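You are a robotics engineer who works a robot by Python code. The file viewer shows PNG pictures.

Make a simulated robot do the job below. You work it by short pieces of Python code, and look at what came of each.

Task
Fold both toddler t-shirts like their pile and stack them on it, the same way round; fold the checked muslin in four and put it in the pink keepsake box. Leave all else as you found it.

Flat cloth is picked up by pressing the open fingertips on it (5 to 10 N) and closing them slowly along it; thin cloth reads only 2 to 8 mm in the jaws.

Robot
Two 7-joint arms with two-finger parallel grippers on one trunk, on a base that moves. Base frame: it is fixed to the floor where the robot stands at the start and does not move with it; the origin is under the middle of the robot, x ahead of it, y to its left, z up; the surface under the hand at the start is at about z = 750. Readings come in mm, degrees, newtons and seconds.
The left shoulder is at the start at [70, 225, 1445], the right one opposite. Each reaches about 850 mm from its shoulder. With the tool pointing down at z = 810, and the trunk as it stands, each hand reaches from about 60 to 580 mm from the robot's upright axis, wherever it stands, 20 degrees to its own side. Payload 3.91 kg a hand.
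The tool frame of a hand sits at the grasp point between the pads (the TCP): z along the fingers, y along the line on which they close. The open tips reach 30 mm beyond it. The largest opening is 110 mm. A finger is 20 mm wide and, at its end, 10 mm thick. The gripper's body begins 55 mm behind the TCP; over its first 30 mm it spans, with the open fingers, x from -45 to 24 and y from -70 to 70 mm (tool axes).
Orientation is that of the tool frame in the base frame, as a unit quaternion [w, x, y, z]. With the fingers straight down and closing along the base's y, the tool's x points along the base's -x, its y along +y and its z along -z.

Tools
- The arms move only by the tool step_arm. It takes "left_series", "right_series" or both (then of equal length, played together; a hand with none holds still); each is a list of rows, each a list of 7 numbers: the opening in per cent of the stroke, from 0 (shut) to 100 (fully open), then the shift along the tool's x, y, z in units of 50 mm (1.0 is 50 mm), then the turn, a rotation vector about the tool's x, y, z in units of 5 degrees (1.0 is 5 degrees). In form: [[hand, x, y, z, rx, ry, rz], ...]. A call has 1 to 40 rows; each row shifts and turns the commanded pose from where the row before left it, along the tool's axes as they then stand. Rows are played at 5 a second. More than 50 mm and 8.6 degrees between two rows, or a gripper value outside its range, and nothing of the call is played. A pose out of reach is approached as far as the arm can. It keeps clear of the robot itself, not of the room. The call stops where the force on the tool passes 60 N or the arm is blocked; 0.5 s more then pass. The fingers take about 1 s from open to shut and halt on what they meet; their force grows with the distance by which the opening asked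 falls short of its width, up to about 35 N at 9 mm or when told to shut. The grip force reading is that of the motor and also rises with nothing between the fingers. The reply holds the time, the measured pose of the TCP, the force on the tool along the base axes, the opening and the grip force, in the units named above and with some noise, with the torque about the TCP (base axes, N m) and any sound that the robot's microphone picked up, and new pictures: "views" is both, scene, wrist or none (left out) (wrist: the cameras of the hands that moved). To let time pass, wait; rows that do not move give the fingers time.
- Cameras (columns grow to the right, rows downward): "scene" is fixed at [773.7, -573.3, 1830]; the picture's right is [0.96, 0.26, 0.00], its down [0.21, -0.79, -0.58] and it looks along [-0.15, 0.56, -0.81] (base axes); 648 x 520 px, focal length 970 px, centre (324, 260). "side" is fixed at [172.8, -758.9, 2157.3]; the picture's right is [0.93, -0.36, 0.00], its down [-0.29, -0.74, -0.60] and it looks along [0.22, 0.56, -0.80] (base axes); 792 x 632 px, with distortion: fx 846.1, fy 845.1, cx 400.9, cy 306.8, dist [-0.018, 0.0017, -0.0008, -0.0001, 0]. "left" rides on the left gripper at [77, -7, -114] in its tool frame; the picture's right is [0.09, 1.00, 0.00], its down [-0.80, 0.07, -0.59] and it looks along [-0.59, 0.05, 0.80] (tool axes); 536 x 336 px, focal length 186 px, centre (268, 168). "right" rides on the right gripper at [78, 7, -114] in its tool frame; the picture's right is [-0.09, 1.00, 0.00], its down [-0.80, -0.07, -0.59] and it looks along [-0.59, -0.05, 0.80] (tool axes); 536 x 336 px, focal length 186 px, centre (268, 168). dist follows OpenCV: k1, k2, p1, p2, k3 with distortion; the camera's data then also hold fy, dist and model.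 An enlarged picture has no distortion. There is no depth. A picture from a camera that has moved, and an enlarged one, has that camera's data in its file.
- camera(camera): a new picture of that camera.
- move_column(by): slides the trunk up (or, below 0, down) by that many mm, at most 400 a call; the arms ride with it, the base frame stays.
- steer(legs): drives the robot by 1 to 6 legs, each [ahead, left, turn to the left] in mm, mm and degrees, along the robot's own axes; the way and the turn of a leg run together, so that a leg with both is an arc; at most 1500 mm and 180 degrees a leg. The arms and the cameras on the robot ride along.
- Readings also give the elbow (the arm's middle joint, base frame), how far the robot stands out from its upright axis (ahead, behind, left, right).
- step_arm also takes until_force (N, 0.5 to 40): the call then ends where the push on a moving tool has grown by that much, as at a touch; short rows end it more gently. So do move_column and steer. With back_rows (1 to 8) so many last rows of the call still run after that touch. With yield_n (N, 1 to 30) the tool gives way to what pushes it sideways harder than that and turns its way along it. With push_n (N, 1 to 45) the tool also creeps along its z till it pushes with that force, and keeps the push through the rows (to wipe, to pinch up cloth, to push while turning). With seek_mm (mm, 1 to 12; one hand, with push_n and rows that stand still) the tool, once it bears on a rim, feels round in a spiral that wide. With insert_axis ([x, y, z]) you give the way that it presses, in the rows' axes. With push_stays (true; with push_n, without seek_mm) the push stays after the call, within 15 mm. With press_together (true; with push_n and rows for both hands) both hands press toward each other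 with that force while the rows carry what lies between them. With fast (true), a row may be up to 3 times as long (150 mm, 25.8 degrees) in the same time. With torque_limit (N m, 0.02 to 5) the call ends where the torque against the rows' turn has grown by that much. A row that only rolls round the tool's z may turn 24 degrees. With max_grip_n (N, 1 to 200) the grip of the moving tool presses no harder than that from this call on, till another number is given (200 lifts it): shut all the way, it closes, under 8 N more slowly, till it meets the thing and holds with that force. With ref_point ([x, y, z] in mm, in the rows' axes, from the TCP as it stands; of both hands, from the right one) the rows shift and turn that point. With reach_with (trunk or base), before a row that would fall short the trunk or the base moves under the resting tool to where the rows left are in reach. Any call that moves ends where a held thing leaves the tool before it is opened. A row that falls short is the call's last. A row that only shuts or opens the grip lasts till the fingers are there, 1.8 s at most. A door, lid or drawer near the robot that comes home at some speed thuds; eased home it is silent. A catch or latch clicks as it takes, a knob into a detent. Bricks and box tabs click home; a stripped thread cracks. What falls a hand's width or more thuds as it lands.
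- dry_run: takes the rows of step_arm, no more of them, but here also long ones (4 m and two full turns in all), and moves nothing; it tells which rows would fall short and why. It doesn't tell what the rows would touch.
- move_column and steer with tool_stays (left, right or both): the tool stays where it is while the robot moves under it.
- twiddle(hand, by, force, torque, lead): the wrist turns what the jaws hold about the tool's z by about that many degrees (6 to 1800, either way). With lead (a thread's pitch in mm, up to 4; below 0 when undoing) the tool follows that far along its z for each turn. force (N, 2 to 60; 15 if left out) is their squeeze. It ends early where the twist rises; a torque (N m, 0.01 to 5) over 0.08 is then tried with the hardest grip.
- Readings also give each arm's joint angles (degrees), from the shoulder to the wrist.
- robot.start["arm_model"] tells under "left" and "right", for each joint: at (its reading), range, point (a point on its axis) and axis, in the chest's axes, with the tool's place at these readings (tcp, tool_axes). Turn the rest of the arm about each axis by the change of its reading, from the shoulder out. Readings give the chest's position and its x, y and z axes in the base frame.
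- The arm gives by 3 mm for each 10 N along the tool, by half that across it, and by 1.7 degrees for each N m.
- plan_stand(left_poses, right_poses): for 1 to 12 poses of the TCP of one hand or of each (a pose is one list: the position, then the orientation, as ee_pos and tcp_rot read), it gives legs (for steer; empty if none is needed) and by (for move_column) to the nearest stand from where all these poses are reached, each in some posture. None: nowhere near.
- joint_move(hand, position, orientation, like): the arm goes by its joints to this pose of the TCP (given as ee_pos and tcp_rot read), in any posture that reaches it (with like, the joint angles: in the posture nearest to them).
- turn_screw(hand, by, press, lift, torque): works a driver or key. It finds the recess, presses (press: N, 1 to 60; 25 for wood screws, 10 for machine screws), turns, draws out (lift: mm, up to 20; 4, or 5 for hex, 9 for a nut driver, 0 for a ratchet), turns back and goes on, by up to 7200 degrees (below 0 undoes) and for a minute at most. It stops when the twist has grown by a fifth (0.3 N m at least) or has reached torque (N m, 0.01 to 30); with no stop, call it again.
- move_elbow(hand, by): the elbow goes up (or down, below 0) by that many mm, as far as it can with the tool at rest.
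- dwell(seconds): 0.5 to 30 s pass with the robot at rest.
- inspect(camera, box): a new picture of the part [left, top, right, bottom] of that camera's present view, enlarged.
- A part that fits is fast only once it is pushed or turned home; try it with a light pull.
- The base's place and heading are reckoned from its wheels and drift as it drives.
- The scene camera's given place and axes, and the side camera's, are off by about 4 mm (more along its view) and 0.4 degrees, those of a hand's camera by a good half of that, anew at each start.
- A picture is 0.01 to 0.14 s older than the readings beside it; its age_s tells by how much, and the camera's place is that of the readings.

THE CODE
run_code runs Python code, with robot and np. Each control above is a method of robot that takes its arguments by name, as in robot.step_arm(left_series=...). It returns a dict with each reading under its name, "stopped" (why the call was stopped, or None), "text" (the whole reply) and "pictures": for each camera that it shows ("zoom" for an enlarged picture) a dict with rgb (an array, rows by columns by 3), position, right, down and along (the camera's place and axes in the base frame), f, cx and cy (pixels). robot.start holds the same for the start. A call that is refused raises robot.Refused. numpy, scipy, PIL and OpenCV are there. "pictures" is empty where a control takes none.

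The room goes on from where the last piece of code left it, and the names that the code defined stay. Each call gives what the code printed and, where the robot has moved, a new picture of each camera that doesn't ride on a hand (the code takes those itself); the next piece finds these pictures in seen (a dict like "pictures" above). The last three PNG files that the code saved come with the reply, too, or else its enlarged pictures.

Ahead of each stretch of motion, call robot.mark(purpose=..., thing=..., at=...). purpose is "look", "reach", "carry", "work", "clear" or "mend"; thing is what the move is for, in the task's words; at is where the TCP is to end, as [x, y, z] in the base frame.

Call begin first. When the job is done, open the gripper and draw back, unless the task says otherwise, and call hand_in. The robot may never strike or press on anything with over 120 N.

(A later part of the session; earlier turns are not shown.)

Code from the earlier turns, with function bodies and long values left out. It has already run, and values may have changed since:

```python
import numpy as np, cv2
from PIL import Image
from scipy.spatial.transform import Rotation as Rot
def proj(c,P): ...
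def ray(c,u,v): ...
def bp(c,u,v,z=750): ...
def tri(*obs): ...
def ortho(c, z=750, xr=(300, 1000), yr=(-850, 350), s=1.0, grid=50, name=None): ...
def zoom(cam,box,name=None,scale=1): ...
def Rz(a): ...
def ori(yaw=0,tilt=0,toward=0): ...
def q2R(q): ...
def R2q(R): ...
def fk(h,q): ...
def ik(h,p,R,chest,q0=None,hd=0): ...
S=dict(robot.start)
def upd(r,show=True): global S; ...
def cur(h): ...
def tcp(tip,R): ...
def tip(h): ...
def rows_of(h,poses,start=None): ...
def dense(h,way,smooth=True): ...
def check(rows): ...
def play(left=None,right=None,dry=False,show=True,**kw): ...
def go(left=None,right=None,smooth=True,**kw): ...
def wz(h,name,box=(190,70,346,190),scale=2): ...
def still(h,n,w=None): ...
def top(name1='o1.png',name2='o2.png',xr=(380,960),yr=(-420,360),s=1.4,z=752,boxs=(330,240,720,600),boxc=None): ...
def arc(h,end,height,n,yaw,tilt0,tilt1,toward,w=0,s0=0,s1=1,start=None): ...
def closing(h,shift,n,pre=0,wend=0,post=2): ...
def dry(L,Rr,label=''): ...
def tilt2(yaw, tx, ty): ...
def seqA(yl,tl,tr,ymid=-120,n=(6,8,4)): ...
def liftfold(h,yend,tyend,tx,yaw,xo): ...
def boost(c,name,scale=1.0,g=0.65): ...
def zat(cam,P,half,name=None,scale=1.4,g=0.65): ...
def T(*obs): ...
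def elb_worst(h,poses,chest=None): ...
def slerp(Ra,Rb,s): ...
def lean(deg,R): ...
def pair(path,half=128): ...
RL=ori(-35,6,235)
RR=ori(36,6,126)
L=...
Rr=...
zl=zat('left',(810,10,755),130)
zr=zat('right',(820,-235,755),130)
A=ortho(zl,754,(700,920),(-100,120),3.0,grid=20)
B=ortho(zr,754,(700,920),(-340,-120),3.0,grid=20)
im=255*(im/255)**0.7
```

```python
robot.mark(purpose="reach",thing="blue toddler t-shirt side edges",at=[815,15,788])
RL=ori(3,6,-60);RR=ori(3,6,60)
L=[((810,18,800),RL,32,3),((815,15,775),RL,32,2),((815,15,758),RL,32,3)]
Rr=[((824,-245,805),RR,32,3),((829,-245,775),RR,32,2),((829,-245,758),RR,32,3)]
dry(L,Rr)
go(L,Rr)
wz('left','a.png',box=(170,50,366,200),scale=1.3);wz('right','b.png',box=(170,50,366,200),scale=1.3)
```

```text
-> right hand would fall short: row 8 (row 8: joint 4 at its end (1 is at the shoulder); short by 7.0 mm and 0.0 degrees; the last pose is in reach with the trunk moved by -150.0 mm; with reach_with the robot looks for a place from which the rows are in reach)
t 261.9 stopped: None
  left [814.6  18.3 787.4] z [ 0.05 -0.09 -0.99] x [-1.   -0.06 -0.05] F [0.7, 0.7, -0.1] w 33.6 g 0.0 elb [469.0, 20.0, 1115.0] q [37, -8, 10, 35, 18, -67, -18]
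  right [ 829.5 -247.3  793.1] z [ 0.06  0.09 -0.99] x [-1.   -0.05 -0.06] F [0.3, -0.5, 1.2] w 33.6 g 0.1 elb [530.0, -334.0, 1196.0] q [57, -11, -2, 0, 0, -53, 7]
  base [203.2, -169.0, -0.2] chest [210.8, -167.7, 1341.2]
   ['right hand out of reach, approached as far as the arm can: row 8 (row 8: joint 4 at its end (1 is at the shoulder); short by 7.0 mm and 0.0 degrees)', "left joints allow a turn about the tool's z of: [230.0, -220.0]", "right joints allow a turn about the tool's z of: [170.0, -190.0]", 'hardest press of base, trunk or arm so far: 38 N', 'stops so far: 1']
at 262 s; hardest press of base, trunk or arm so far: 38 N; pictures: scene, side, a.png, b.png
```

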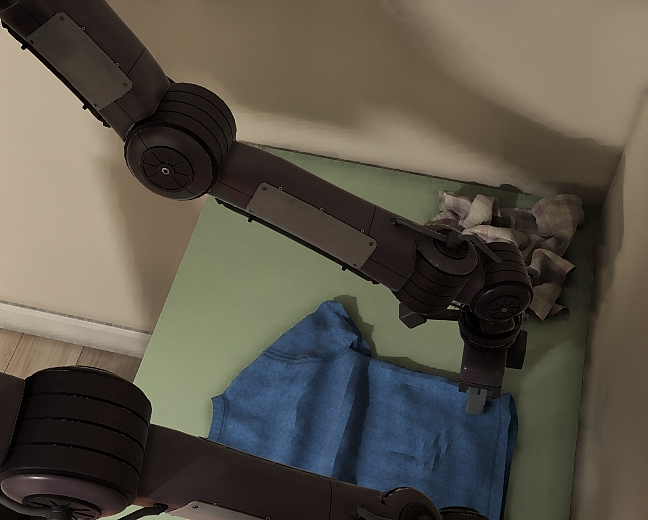

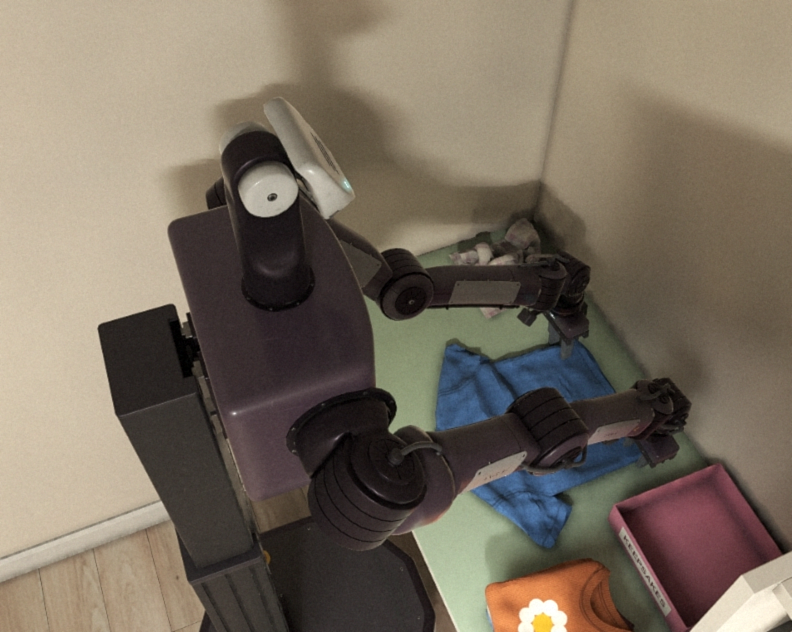

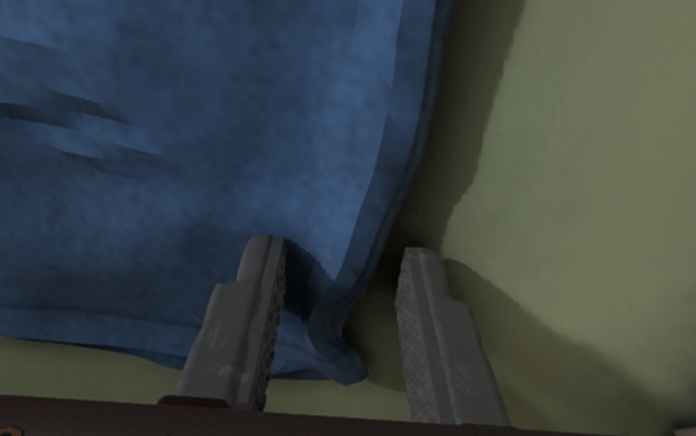

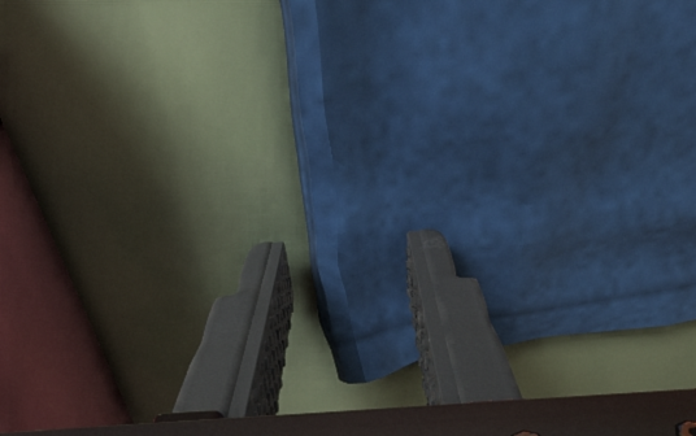

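```python
r=robot.move_column(by=-100,tool_stays='both');upd(r,True)
print(tip('left'),tip('right'))
```

```text
t 265.7 stopped: None
  left [813.5  18.2 788.6] z [ 0.05 -0.09 -0.99] x [-1.   -0.06 -0.05] F [1.3, -0.5, 0.4] w 33.6 g 0.0 elb [448.0, 16.0, 1019.0] q [32, -8, 2, 56, 28, -84, -23]
  right [ 829.8 -246.9  793.7] z [ 0.05  0.09 -0.99] x [-1.   -0.05 -0.06] F [-0.4, -0.5, 0.3] w 33.6 g 0.2 elb [548.0, -323.0, 1161.0] q [69, -10, -79, 2, -65, -10, 94]
  base [203.2, -169.0, -0.2] chest [210.6, -167.5, 1261.4]
[815.07  15.55 758.76] [ 831.41 -244.16  763.87]
at 266 s; hardest press of base, trunk or arm so far: 38 N; pictures: scene, side
```

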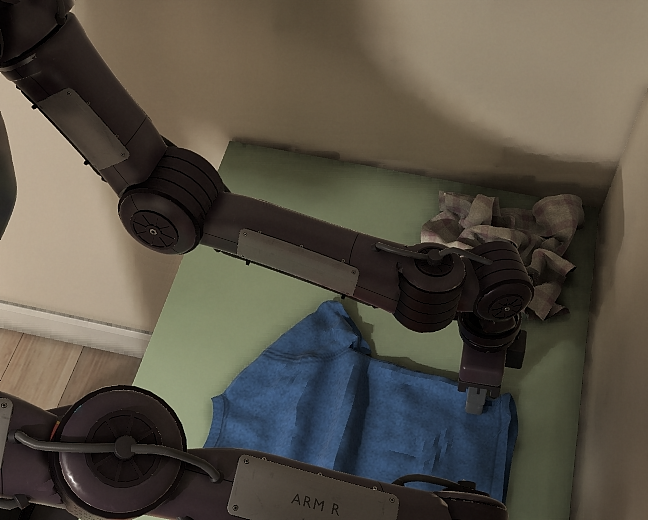

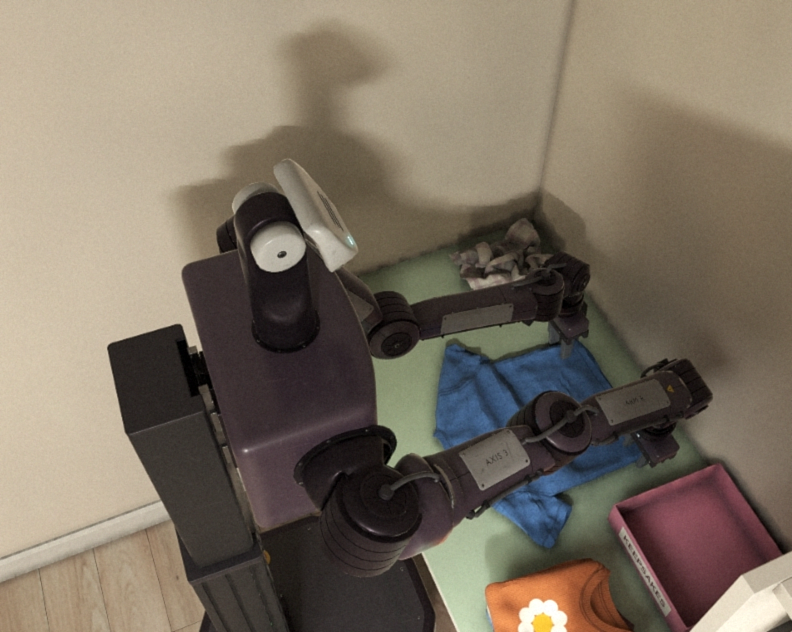

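```python
print(r['text'][-700:])
RR=ori(3,6,60)
dry(None,[((830,-245,757),RR,32,2),((830,-232,752),RR,0,4),((852,-232,765),RR,0,4),((852,-200,800),RR,0,4),((852,-170,770),ori(3,28,-80),0,6)],'right')
```

```text
, 1019.0]
right_ee_pos: [829.8, -246.9, 793.7]
right_tcp_rot: [0.028, -0.025, 0.998, 0.045]
right_ft_force: [-0.4, -0.5, 0.3]
right_wrist_torque: [0.19, -0.14, -0.13]
right_gripper_width: 33.6
right_grip_force: 0.2
right_joint angles: [69.1, -9.9, -79.3, 2.1, -65.3, -9.5, 93.7]
right_elbow: [548.0, -323.0, 1161.0]
right hand out of reach, approached as far as the arm can: row 1
trunk travel left (down, up): [-755.0, 185.0]
robot x, y, heading: [203.2, -169.0, -0.2]
stands out: [670.0, 260.0, 290.0, 290.0]
chest position: [210.6, -167.5, 1261.4]
chest axes: [[1.0, -0.0018, -0.0051], [0.0018, 1.0, -0.0006], [0.0051, 0.0005, 1.0]]
hardest press of base, trunk or arm so far: 38 N
stops so far: 1
right -> right hand would fall short: row 15, 16, 17, 18, 19, 20 (row 15: joint 3 at its end (1 is at the shoulder); short by 5.0 mm and 3.0 degrees; no clear posture reaches the last pose from here; it does with the base 71.0 mm ahead and 71.0 to the left and the trunk moved by -150.0; with reach_with the robot looks for a place from which the rows are in reach)
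at 266 s; hardest press of base, trunk or arm so far: 38 N; pictures: scene, side
```

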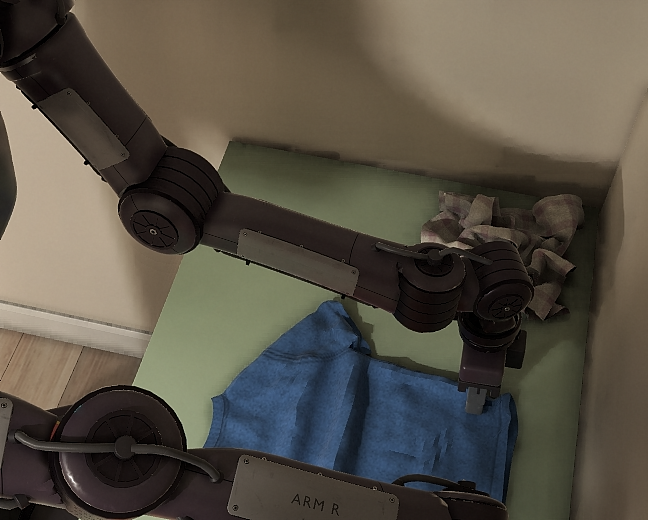

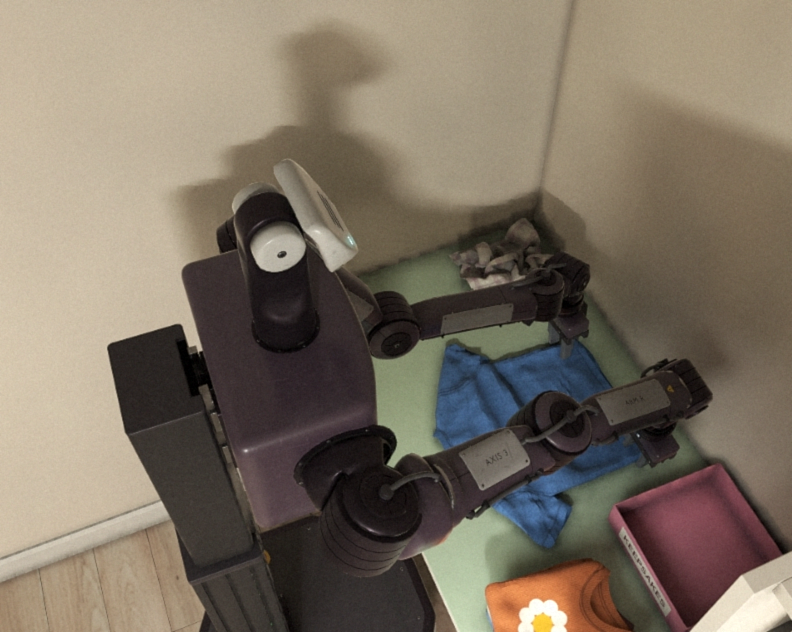

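```python
ch=np.array(S['chest position'])
q0=[35,-10,-10,45,15,-75,0]
for t,R in [((831,-244,764),RR),((830,-232,752),RR),((852,-232,765),ori(3,10,30)),((852,-200,800),ori(3,15,-30)),((852,-170,770),ori(3,28,-60)),((852,-170,770),tilt2(0,20,25)),((852,-140,775),tilt2(0,20,25)),((852,-140,775),tilt2(0,25,15))]:
    print(t,ik('right',tcp(np.array(t,float),R),R,ch,q0))
q0=[32,-8,2,56,28,-84,-23]
for t,R in [((838,0,765),RL),((838,-30,800),tilt2(0,12,-10)),((838,-60,770),tilt2(0,12,-25)),((838,-95,775),tilt2(0,12,-25))]:
    print(t,ik('left',tcp(np.array(t,float),R),R,ch,q0))
print(tilt2(0,20,25)[:,2])
```

```text
(831, -244, 764) (array([ 37., -12.,  -5.,  46.,  12., -80.,  -3.]), 0.0, array([ 471., -327., 1041.]))
(830, -232, 752) (array([ 38., -13.,  -5.,  42.,  11., -77.,  -2.]), 0.0, array([ 474., -322., 1045.]))
(852, -232, 765) (array([ 38., -13.,  -6.,  44.,  11., -74.,  -2.]), 0.0, array([ 472., -323., 1044.]))
(852, -200, 800) (array([ 40., -13., -28.,  44.,  22., -77.,   5.]), 0.0, array([ 479., -314., 1053.]))
(852, -170, 770) (array([ 55., -21., -49.,  15.,  -4., -72.,  45.]), 15.8, array([ 509., -271., 1114.]))
(852, -170, 770) (array([ 50., -21., -51.,  19.,  13., -68.,  28.]), 0.1, array([ 495., -271., 1094.]))
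(852, -140, 775) (array([ 53., -21., -57.,  19.,  -6., -70.,  49.]), 9.8, array([ 502., -270., 1105.]))
(852, -140, 775) (array([ 41., -20., -41.,  32.,  30., -62.,   9.]), 0.0, array([ 470., -277., 1063.]))
(838, 0, 765) (array([ 38.,  -9.,   4.,  46.,  26., -80., -20.]), 0.0, array([ 477.,   12., 1041.]))
(838, -30, 800) (array([ 34.,  -6., -24.,  56.,  41., -81., -15.]), 0.0, array([ 460.,   17., 1026.]))
(838, -60, 770) (array([ 45., -15., -37.,  27.,  41., -74.,  -3.]), 0.0, array([ 492.,  -30., 1070.]))
(838, -95, 775) (array([ 49., -19., -39.,  21.,  34., -75.,   6.]), 0.0, array([ 498.,  -51., 1089.]))
[ 0.36 -0.38 -0.85]
at 266 s; hardest press of base, trunk or arm so far: 38 N; pictures: none, as the robot has not moved
```

```python
robot.mark(purpose="mend",thing="blue toddler t-shirt side edges",at=[830,-247,793])
r=robot.move_elbow(hand='right',by=-130);upd(r,True);print(r['text'][-500:])
print(tip('left'),tip('right'))
```

```text
t 266.2 stopped: None
  left [813.5  18.1 788.6] z [ 0.05 -0.09 -0.99] x [-1.   -0.06 -0.05] F [1.2, -0.6, 0.3] w 33.6 g 0.0 elb [448.0, 16.0, 1019.0] q [32, -8, 2, 56, 28, -84, -23]
  right [ 829.9 -247.4  793.6] z [ 0.05  0.09 -0.99] x [-1.   -0.05 -0.06] F [-0.3, -0.5, 0.3] w 33.6 g 0.1 elb [548.0, -323.0, 1161.0] q [69, -10, -79, 2, -65, -10, 94]
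  base [203.2, -169.0, -0.2] chest [210.5, -167.7, 1261.5]
rip_force: 0.1
right_joint angles: [69.1, -9.8, -79.2, 2.2, -65.3, -9.6, 93.6]
right_elbow: [548.0, -323.0, 1161.0]
right hand out of reach, approached as far as the arm can: row 1
trunk travel left (down, up): [-755.0, 185.0]
robot x, y, heading: [203.2, -169.0, -0.2]
stands out: [670.0, 260.0, 290.0, 290.0]
chest position: [210.5, -167.7, 1261.5]
chest axes: [[1.0, -0.0018, -0.0051], [0.0018, 1.0, -0.0004], [0.0051, 0.0003, 1.0]]
hardest press of base, trunk or arm so far: 38 N
stops so far: 1
[815.07  15.45 758.76] [ 831.51 -244.72  763.76]
at 266 s; hardest press of base, trunk or arm so far: 38 N; pictures: scene, side
```

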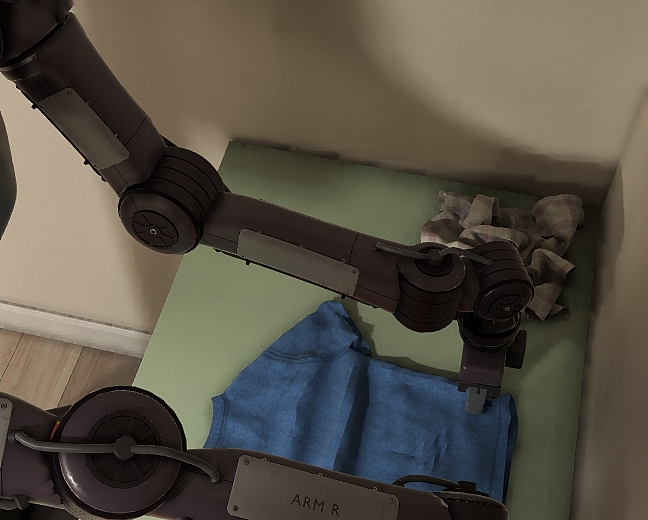

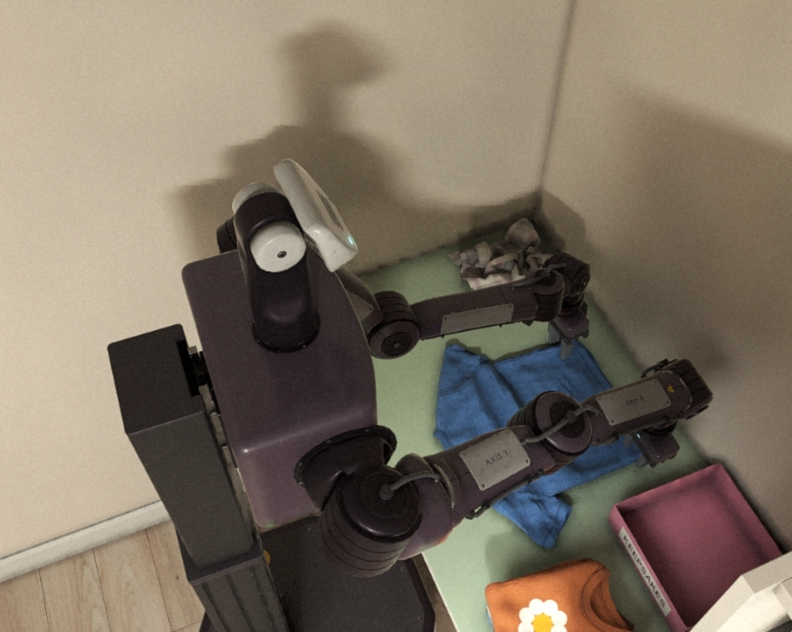

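```python
ch=np.array(S['chest position']);qa=np.array(S['right_joint angles'])
def jsim(h,qa,qb):
    for s in np.linspace(0,1,7):
        p,R,pts=fk(h,qa+(qb-qa)*s);print(round(s,2),(p+ch+30*R[:,2]).round(),R[:,2].round(2),R[:,0].round(2),(pts[3]+ch).round())
qb,e,el=ik('right',tcp(np.array([822,-245,800.]),RR),RR,ch,[37,-12,-5,46,12,-80,-3]);print(qb,e)
jsim('right',qa,qb)
# what would rows do? try dry runs
for nm,way in [('up',[((820,-245,830),RR,32,3)]),('upback',[((780,-245,830),ori(3,15,10),32,4)])]:
    dry(None,way,nm)
```

```text
[ 34. -12.  -8.  56.  13. -88.  -3.] 0.0
0.0 [ 832. -244.  769.] [ 0.06  0.09 -0.99] [-1.   -0.05 -0.06] [ 552. -323. 1162.]
0.17 [ 848. -169.  751.] [ 0.2   0.14 -0.97] [-0.94 -0.26 -0.23] [ 542. -322. 1138.]
0.33 [ 867. -119.  761.] [ 0.33  0.16 -0.93] [-0.87 -0.34 -0.36] [ 530. -322. 1115.]
0.5 [ 883. -108.  783.] [ 0.4   0.12 -0.91] [-0.85 -0.33 -0.41] [ 515. -323. 1092.]
0.67 [ 886. -135.  801.] [ 0.37  0.05 -0.93] [-0.89 -0.27 -0.37] [ 499. -324. 1070.]
0.83 [ 865. -185.  805.] [ 0.24  0.02 -0.97] [-0.96 -0.17 -0.24] [ 480. -326. 1050.]
1.0 [ 819. -239.  800.] [ 0.04  0.1  -0.99] [-1.   -0.05 -0.05] [ 458. -328. 1030.]
up -> every row is in reach
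upback -> every row is in reach
at 266 s; hardest press of base, trunk or arm so far: 38 N; pictures: scene, side
```

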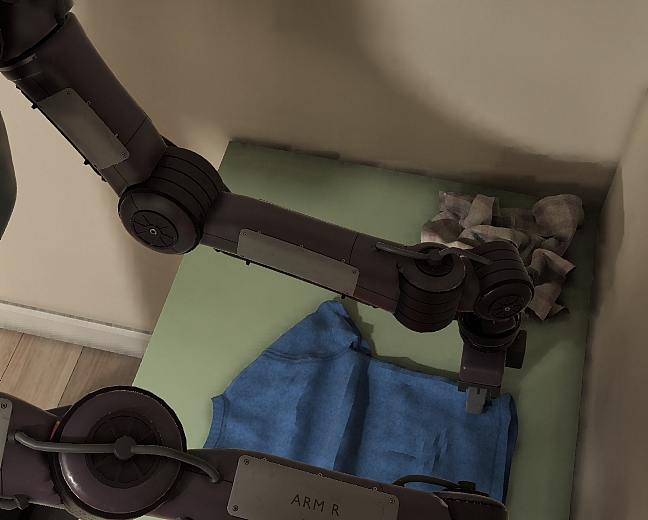

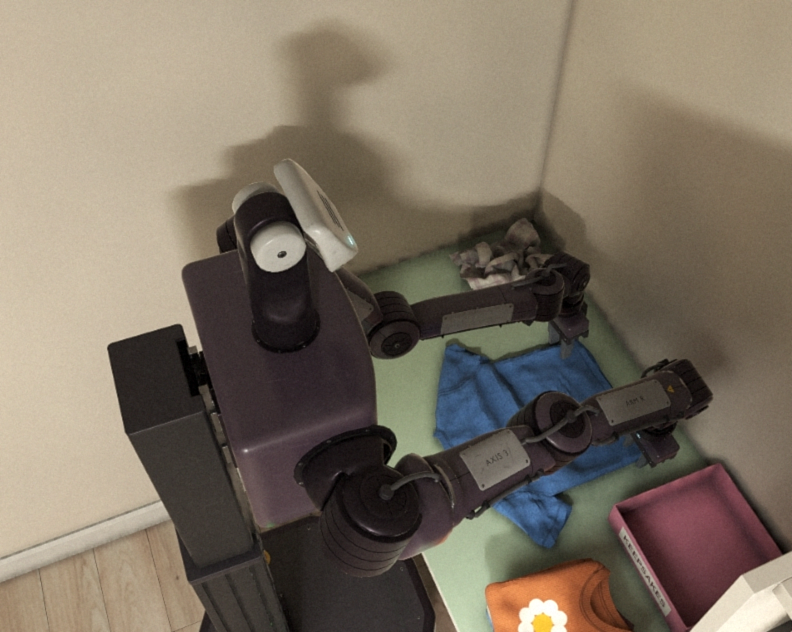

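```python
for tz in (775,790):
  for q0 in ([65,-5,-79,30,-55,-30,80],[60,0,-79,45,-40,-45,70],[62,0,-70,35,-45,-40,70]):
    qb,e,el=ik('right',tcp(np.array([828,-245,tz*1.]),RR),RR,ch,q0);print(tz,qb,e,el)
qb,e,el=ik('right',tcp(np.array([828,-245,790.]),RR),RR,ch,[62,0,-70,35,-45,-40,70])
jsim('right',qa,qb)
```

```text
775 [ 66.  -1. -66.  19. -68. -25.  94.] 0.0 [ 554. -371. 1146.]
775 [ 62.   0. -53.  21. -67. -37.  88.] 0.0 [ 549. -379. 1133.]
775 [ 62.   0. -52.  21. -67. -37.  88.] 0.0 [ 548. -379. 1132.]
790 [ 66.   2. -66.  24. -71. -25.  98.] 0.0 [ 555. -383. 1147.]
790 [ 63.   2. -54.  25. -70. -36.  92.] 0.0 [ 550. -387. 1136.]
790 [ 63.   2. -53.  25. -70. -37.  92.] 0.0 [ 550. -387. 1134.]
0.0 [ 832. -244.  769.] [ 0.06  0.09 -0.99] [-1.   -0.05 -0.06] [ 552. -323. 1162.]
0.17 [ 825. -239.  766.] [ 0.04  0.09 -0.99] [-1.   -0.05 -0.05] [ 553. -333. 1157.]
0.33 [ 821. -236.  766.] [ 0.03  0.1  -0.99] [-1.   -0.06 -0.04] [ 553. -344. 1153.]
0.5 [ 820. -234.  770.] [ 0.03  0.1  -0.99] [-1.   -0.06 -0.03] [ 553. -354. 1149.]
0.67 [ 822. -235.  776.] [ 0.03  0.1  -0.99] [-1.   -0.06 -0.04] [ 553. -365. 1145.]
0.83 [ 826. -238.  785.] [ 0.04  0.1  -0.99] [-1.   -0.05 -0.05] [ 552. -376. 1141.]
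1.0 [ 832. -245.  796.] [ 0.06  0.09 -0.99] [-1.   -0.05 -0.07] [ 551. -388. 1137.]
at 266 s; hardest press of base, trunk or arm so far: 38 N; pictures: none, as the robot has not moved
```

```python
pt=tcp(np.array([828,-246,806.]),RR)
qb,e,el=ik('right',pt,RR,ch,[62,0,-66,35,-45,-40,70]);print(qb);jsim('right',qa,qb)
qq=Rot.from_matrix(RR).as_quat()
try:
    r=robot.joint_move(hand='right',position=list(map(float,pt)),orientation=[float(qq[3]),*map(float,qq[:3])],like=list(map(float,qb)));upd(r,True)
    if S['right_joint angles'][3]>12:
        r=robot.move_elbow(hand='right',by=-110);upd(r,True)
except robot.Refused as ex: print(ex)
```

```text
[ 63.   3. -51.  28. -73. -39.  94.]
0.0 [ 832. -244.  769.] [ 0.06  0.09 -0.99] [-1.   -0.05 -0.06] [ 552. -323. 1162.]
0.17 [ 823. -238.  767.] [ 0.03  0.09 -0.99] [-1.   -0.05 -0.04] [ 553. -334. 1157.]
0.33 [ 818. -234.  769.] [ 0.02  0.1  -1.  ] [-1.   -0.06 -0.03] [ 554. -346. 1153.]
0.5 [ 817. -231.  774.] [ 0.01  0.1  -0.99] [-1.   -0.06 -0.02] [ 554. -357. 1149.]
0.67 [ 818. -232.  783.] [ 0.02  0.1  -0.99] [-1.   -0.06 -0.03] [ 553. -369. 1145.]
0.83 [ 823. -236.  795.] [ 0.03  0.1  -0.99] [-1.   -0.06 -0.04] [ 552. -381. 1141.]
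1.0 [ 831. -244.  810.] [ 0.06  0.09 -0.99] [-1.   -0.05 -0.06] [ 551. -393. 1137.]
t 268.4 stopped: None
  left [813.5  17.8 788.6] z [ 0.05 -0.09 -0.99] x [-1.   -0.06 -0.05] F [0.7, 1.0, 0.8] w 33.6 g 0.0 elb [448.0, 17.0, 1018.0] q [32, -8, 2, 56, 28, -84, -23]
  right [ 826.4 -248.7  835.8] z [ 0.05  0.09 -0.99] x [-1.   -0.05 -0.05] F [0.5, -1.4, 0.8] w 33.6 g 0.0 elb [545.0, -397.0, 1132.0] q [62, 4, -49, 30, -74, -41, 95]
  base [203.2, -169.0, -0.2] chest [210.5, -168.2, 1259.9]
t 270.2 stopped: None
  left [813.2  18.1 788.5] z [ 0.05 -0.09 -0.99] x [-1.   -0.06 -0.05] F [1.3, 1.0, 0.3] w 33.6 g 0.1 elb [448.0, 17.0, 1017.0] q [32, -8, 2, 56, 28, -84, -23]
  right [ 825.4 -248.5  836.3] z [ 0.05  0.1  -0.99] x [-1.   -0.05 -0.05] F [0.8, -1.0, 0.8] w 33.6 g 0.0 elb [471.0, -353.0, 1037.0] q [38, -8, -4, 53, -32, -87, 37]
  base [203.2, -169.0, -0.2] chest [210.0, -167.7, 1259.5]
at 270 s; hardest press of base, trunk or arm so far: 38 N; pictures: scene, side
```

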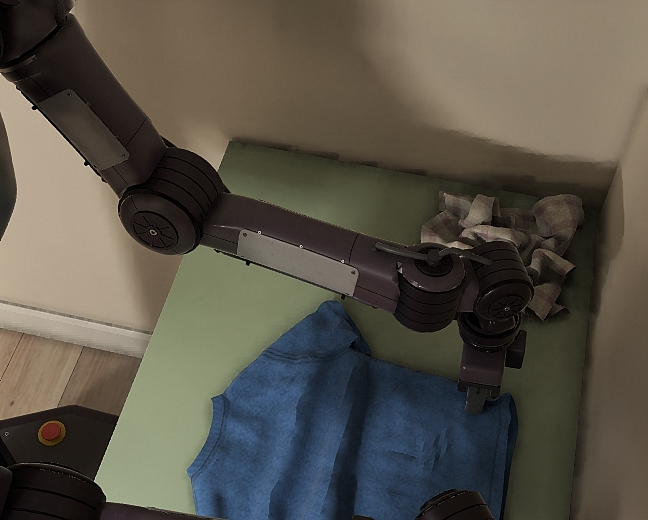

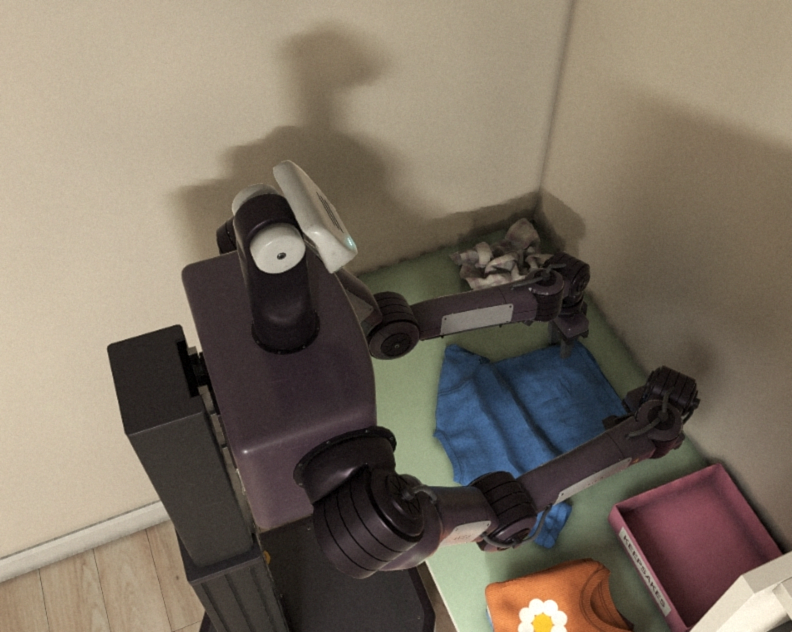

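```python
robot.mark(purpose="reach",thing="blue toddler t-shirt side edges",at=[827,-248,790])
r=robot.move_column(by=-45,tool_stays='left');upd(r,True)
print(tip('left'),tip('right'))
R1=tilt2(0,8,-4);R2=tilt2(0,16,8);R3=tilt2(0,20,22)
dry(None,[((829,-245,757),RR,32,2),((830,-232,752),RR,0,4),((852,-232,765),R1,0,4),((852,-200,800),R2,0,4),((852,-170,770),R3,0,6),((852,-135,778),R3,22,6)],'right')
L1=tilt2(0,8,4);L2=tilt2(0,12,-8);L3=tilt2(0,14,-22)
dry([((815,2,752),RL,0,4),((838,2,765),L1,0,4),((838,-30,800),L2,0,4),((838,-60,770),L3,0,6),((838,-95,778),L3,22,6)],None,'left')
wz('right','b.png',box=(170,50,366,200),scale=1.3)
```

```text
t 271.7 stopped: None
  left [813.2  18.4 788.9] z [ 0.05 -0.09 -0.99] x [-1.   -0.06 -0.05] F [2.9, 0.9, 0.7] w 33.6 g 0.1 elb [447.0, 26.0, 971.0] q [32, -6, -2, 64, 32, -92, -23]
  right [ 825.6 -248.8  791.3] z [ 0.05  0.09 -0.99] x [-1.   -0.05 -0.05] F [0.9, -1.4, 1.1] w 33.6 g 0.1 elb [471.0, -353.0, 992.0] q [38, -8, -4, 54, -31, -87, 36]
  base [203.2, -169.0, -0.2] chest [209.9, -167.9, 1215.1]
[814.77  15.81 759.05] [ 827.09 -246.    761.47]
right -> right hand would fall short: row 26 (row 26: the arm would meet the other arm; short by 6.0 mm and 0.0 degrees; the last pose is in reach with the trunk moved by -100.0 mm; with reach_with the robot looks for a place from which the rows are in reach)
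left -> every row is in reach
at 272 s; hardest press of base, trunk or arm so far: 38 N; pictures: scene, side, b.png
```

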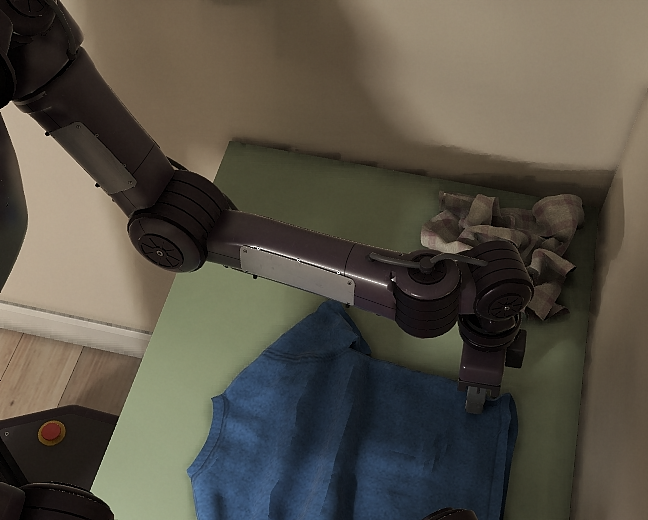

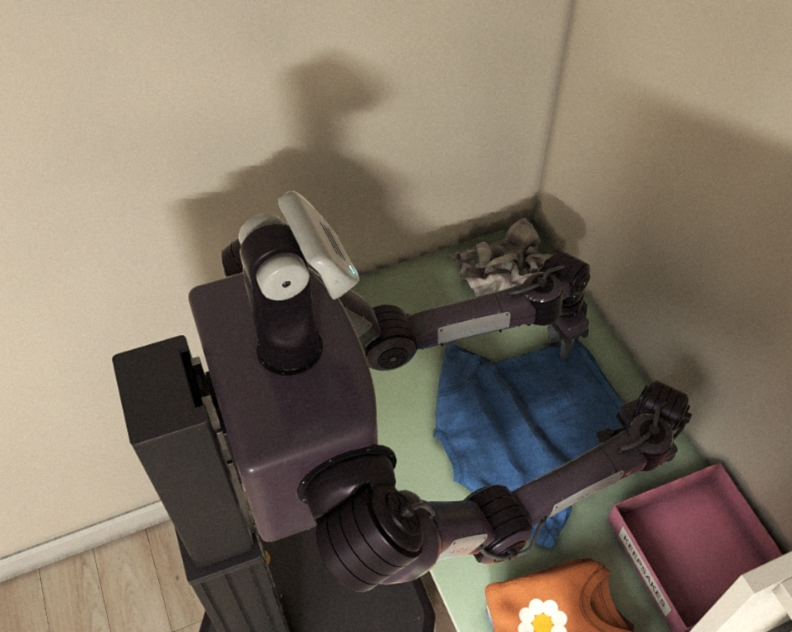

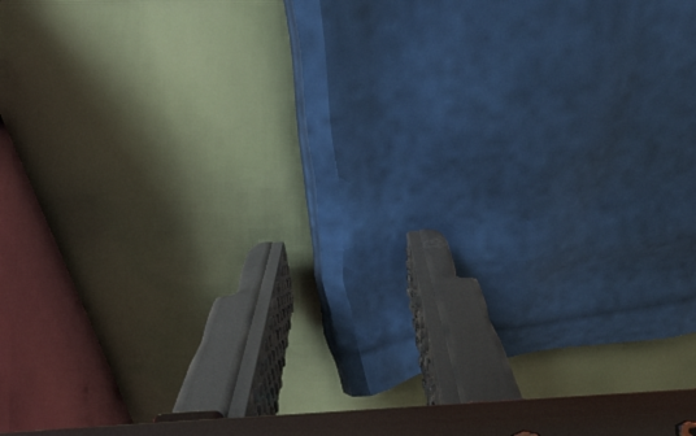

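```python
robot.mark(purpose="work",thing="blue toddler t-shirt side edges",at=[838,3,792])
play(closing('left',(0.7,-13,0),8,pre=6,post=3),closing('right',(-0.7,13,0),8,pre=6,post=3),push_n=7)
tl,tr=tip('left'),tip('right');print(tl,tr)
L=[(tl+[2,1,8],None,0,2),(tl+[24,3,16],tilt2(0,6,3),0,4)]
Rr=[(tr+[2,-1,8],None,0,2),(tr+[24,-1,16],tilt2(0,6,-3),0,4)]
go(L,Rr)
a,b=top(xr=(380,960),yr=(-420,360),s=1.4)
wz('left','a.png',box=(110,0,426,200),scale=1.2)
```

```text
t 275.2 stopped: None
  left [815.6   4.2 781.3] z [ 0.05 -0.09 -0.99] x [-1.   -0.05 -0.05] F [1.2, 3.7, 6.7] w 2.9 g 14.6 elb [451.0, 18.0, 975.0] q [32, -7, -2, 60, 31, -90, -22]
  right [ 825.5 -235.2  781.6] z [ 0.05  0.09 -0.99] x [-1.   -0.05 -0.06] F [0.6, -3.4, 6.0] w 3.2 g 7.9 elb [474.0, -350.0, 995.0] q [38, -8, -7, 50, -29, -85, 36]
  base [203.2, -169.0, -0.2] chest [208.0, -168.0, 1215.2]
   ["left joints allow a turn about the tool's z of: [320.0, -100.0]", "right joints allow a turn about the tool's z of: [90.0, -330.0]", 'hardest press of base, trunk or arm so far: 38 N', 'stops so far: 1']
[817.1    1.6  751.45] [ 827.11 -232.52  751.76]
t 277.6 stopped: None
  left [837.4   6.  793.1] z [ 0.11 -0.05 -0.99] x [-0.99 -0.07 -0.1 ] F [1.2, -0.3, 0.2] w 2.9 g 14.6 elb [461.0, 19.0, 982.0] q [35, -7, -4, 59, 31, -87, -21]
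  right [ 849.7 -234.3  794.5] z [ 0.1   0.06 -0.99] x [-0.99 -0.06 -0.1 ] F [-1.5, -1.4, 0.5] w 2.6 g 6.7 elb [490.0, -352.0, 1010.0] q [43, -7, -10, 46, -27, -82, 36]
  base [203.2, -169.0, -0.2] chest [210.1, -167.8, 1215.1]
   ["left joints allow a turn about the tool's z of: [320.0, -100.0]", "right joints allow a turn about the tool's z of: [100.0, -320.0]", 'hardest press of base, trunk or arm so far: 38 N', 'stops so far: 1']
at 278 s; hardest press of base, trunk or arm so far: 38 N; pictures: scene, side, o1.png, o2.png, a.png
```

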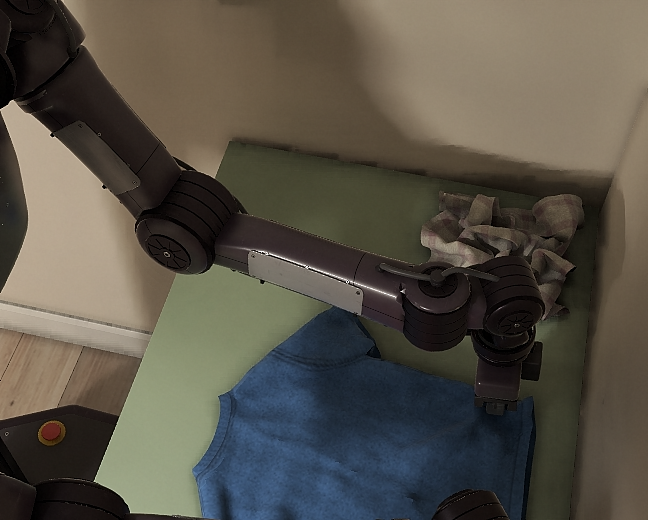

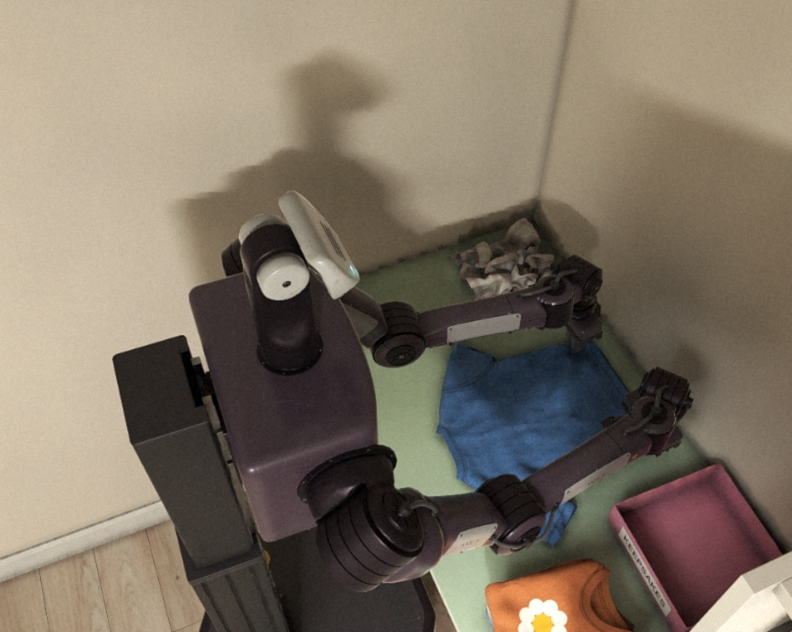

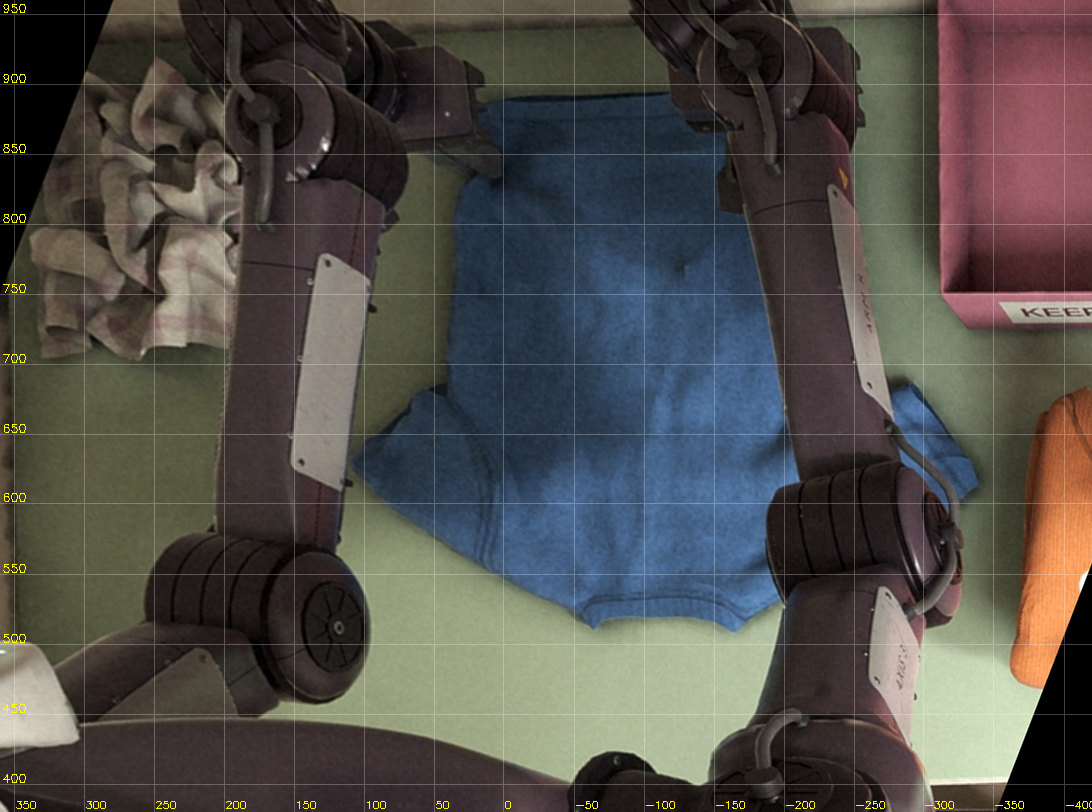

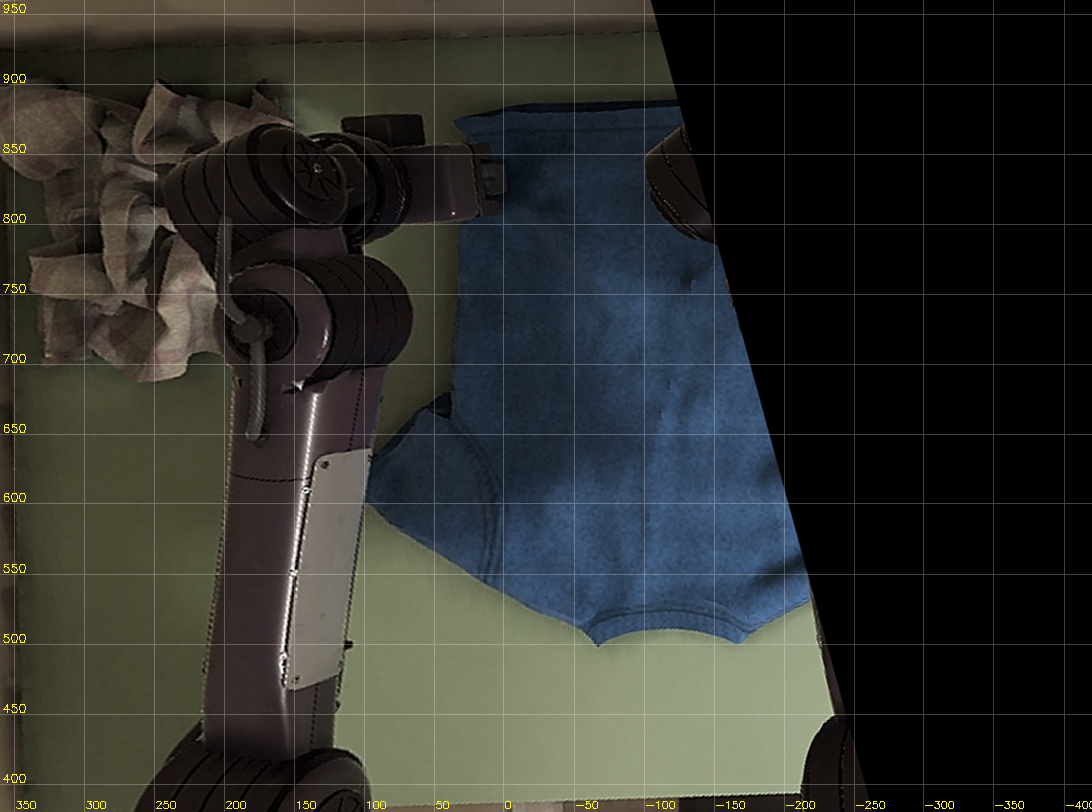

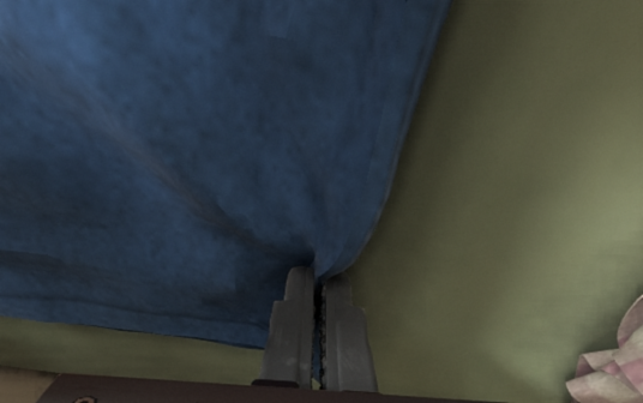

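```python
def foldway(h,end,height,n,R1):
    t0=tip(h);R0_=cur(h)[1];end=np.array(end,float);out=[]
    rv=Rot.from_matrix(R0_.T@R1).as_rotvec()
    for i in range(1,n+1):
        s=i/n;a=np.pi*s;k=(1-np.cos(a))/2
        t=t0+(end-t0)*k;t[2]+=height*np.sin(a)
        out.append((t,R0_@Rot.from_rotvec(rv*s).as_matrix(),0,1))
    return out
L3=tilt2(-2,12,-18)
L=foldway('left',(840,-58,772),24,10,L3)
tr=tip('right')
Rr=[(tr,tilt2(0,10,-22),0,6),(None,None,0,4)]
Lrel=[((840,-66,775),L3,16,3),((840,-95,778),L3,22,4)]
dry(L+Lrel,Rr+[(None,None,0,7)])
```

```text
-> every row is in reach
at 278 s; hardest press of base, trunk or arm so far: 38 N; pictures: scene, side
```

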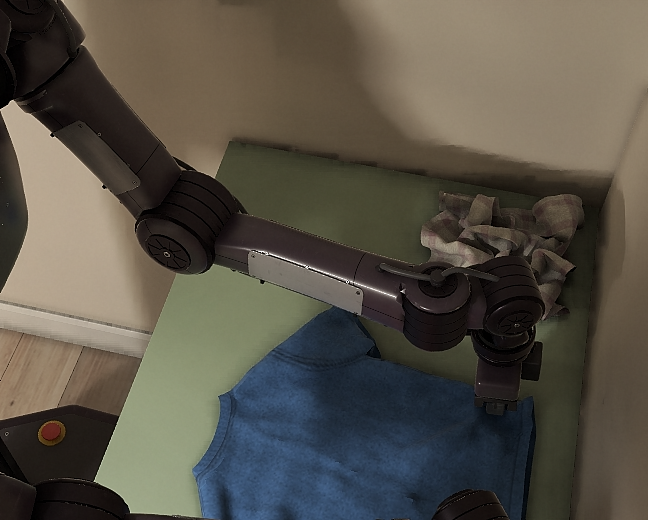

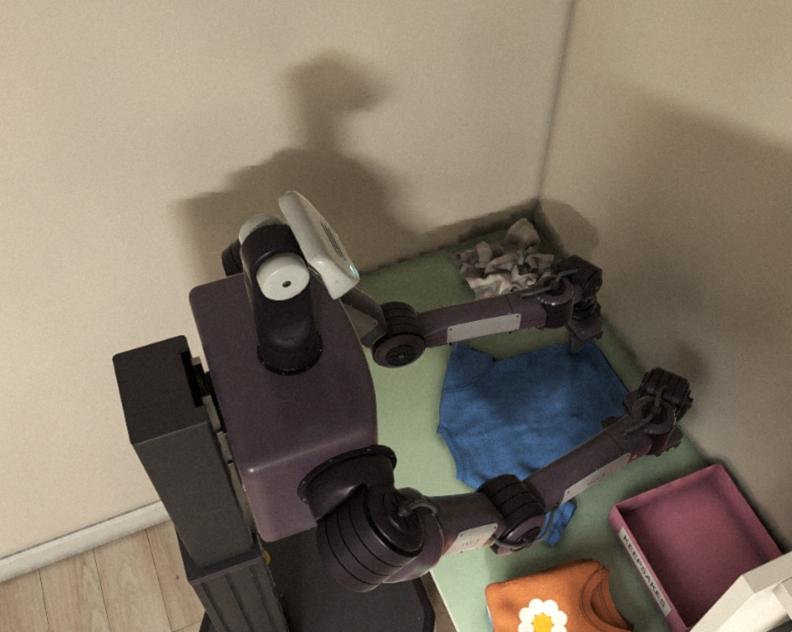

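```python
robot.mark(purpose="work",thing="blue toddler t-shirt left side",at=[835,-66,800])
Rr=[(tr+[0,0,2],tilt2(0,10,-18),0,6),(None,None,0,4)]
r=dry(L+Lrel,Rr+[(None,None,0,7)])
if 'every row' in r['text']:
    go(L,Rr,smooth=False)
    a,b=top(xr=(380,960),yr=(-420,360),s=1.4)
    wz('left','a.png',box=(110,0,426,200),scale=1.2)
```

```text
-> every row is in reach
t 280.0 stopped: None
  left [834.3 -68.7 800. ] z [ 0.19  0.32 -0.93] x [-0.98  0.04 -0.19] F [1.8, 1.8, 1.4] w 2.9 g 15.0 elb [478.0, 14.0, 998.0] q [40, -6, -38, 51, 40, -87, -6]
  right [ 847.6 -243.2  794.3] z [ 0.16  0.31 -0.94] x [-0.99 -0.   -0.17] F [0.3, -1.0, 1.4] w 2.6 g 6.6 elb [467.0, -348.0, 989.0] q [37, -9, 7, 54, -35, -78, 32]
  base [203.2, -169.0, -0.2] chest [210.1, -168.6, 1215.1]
   ["left joints allow a turn about the tool's z of: [320.0, -60.0]", "right joints allow a turn about the tool's z of: [40.0, -330.0]", 'hardest press of base, trunk or arm so far: 38 N', 'stops so far: 1']
at 280 s; hardest press of base, trunk or arm so far: 38 N; pictures: scene, side, o1.png, o2.png, a.png
```

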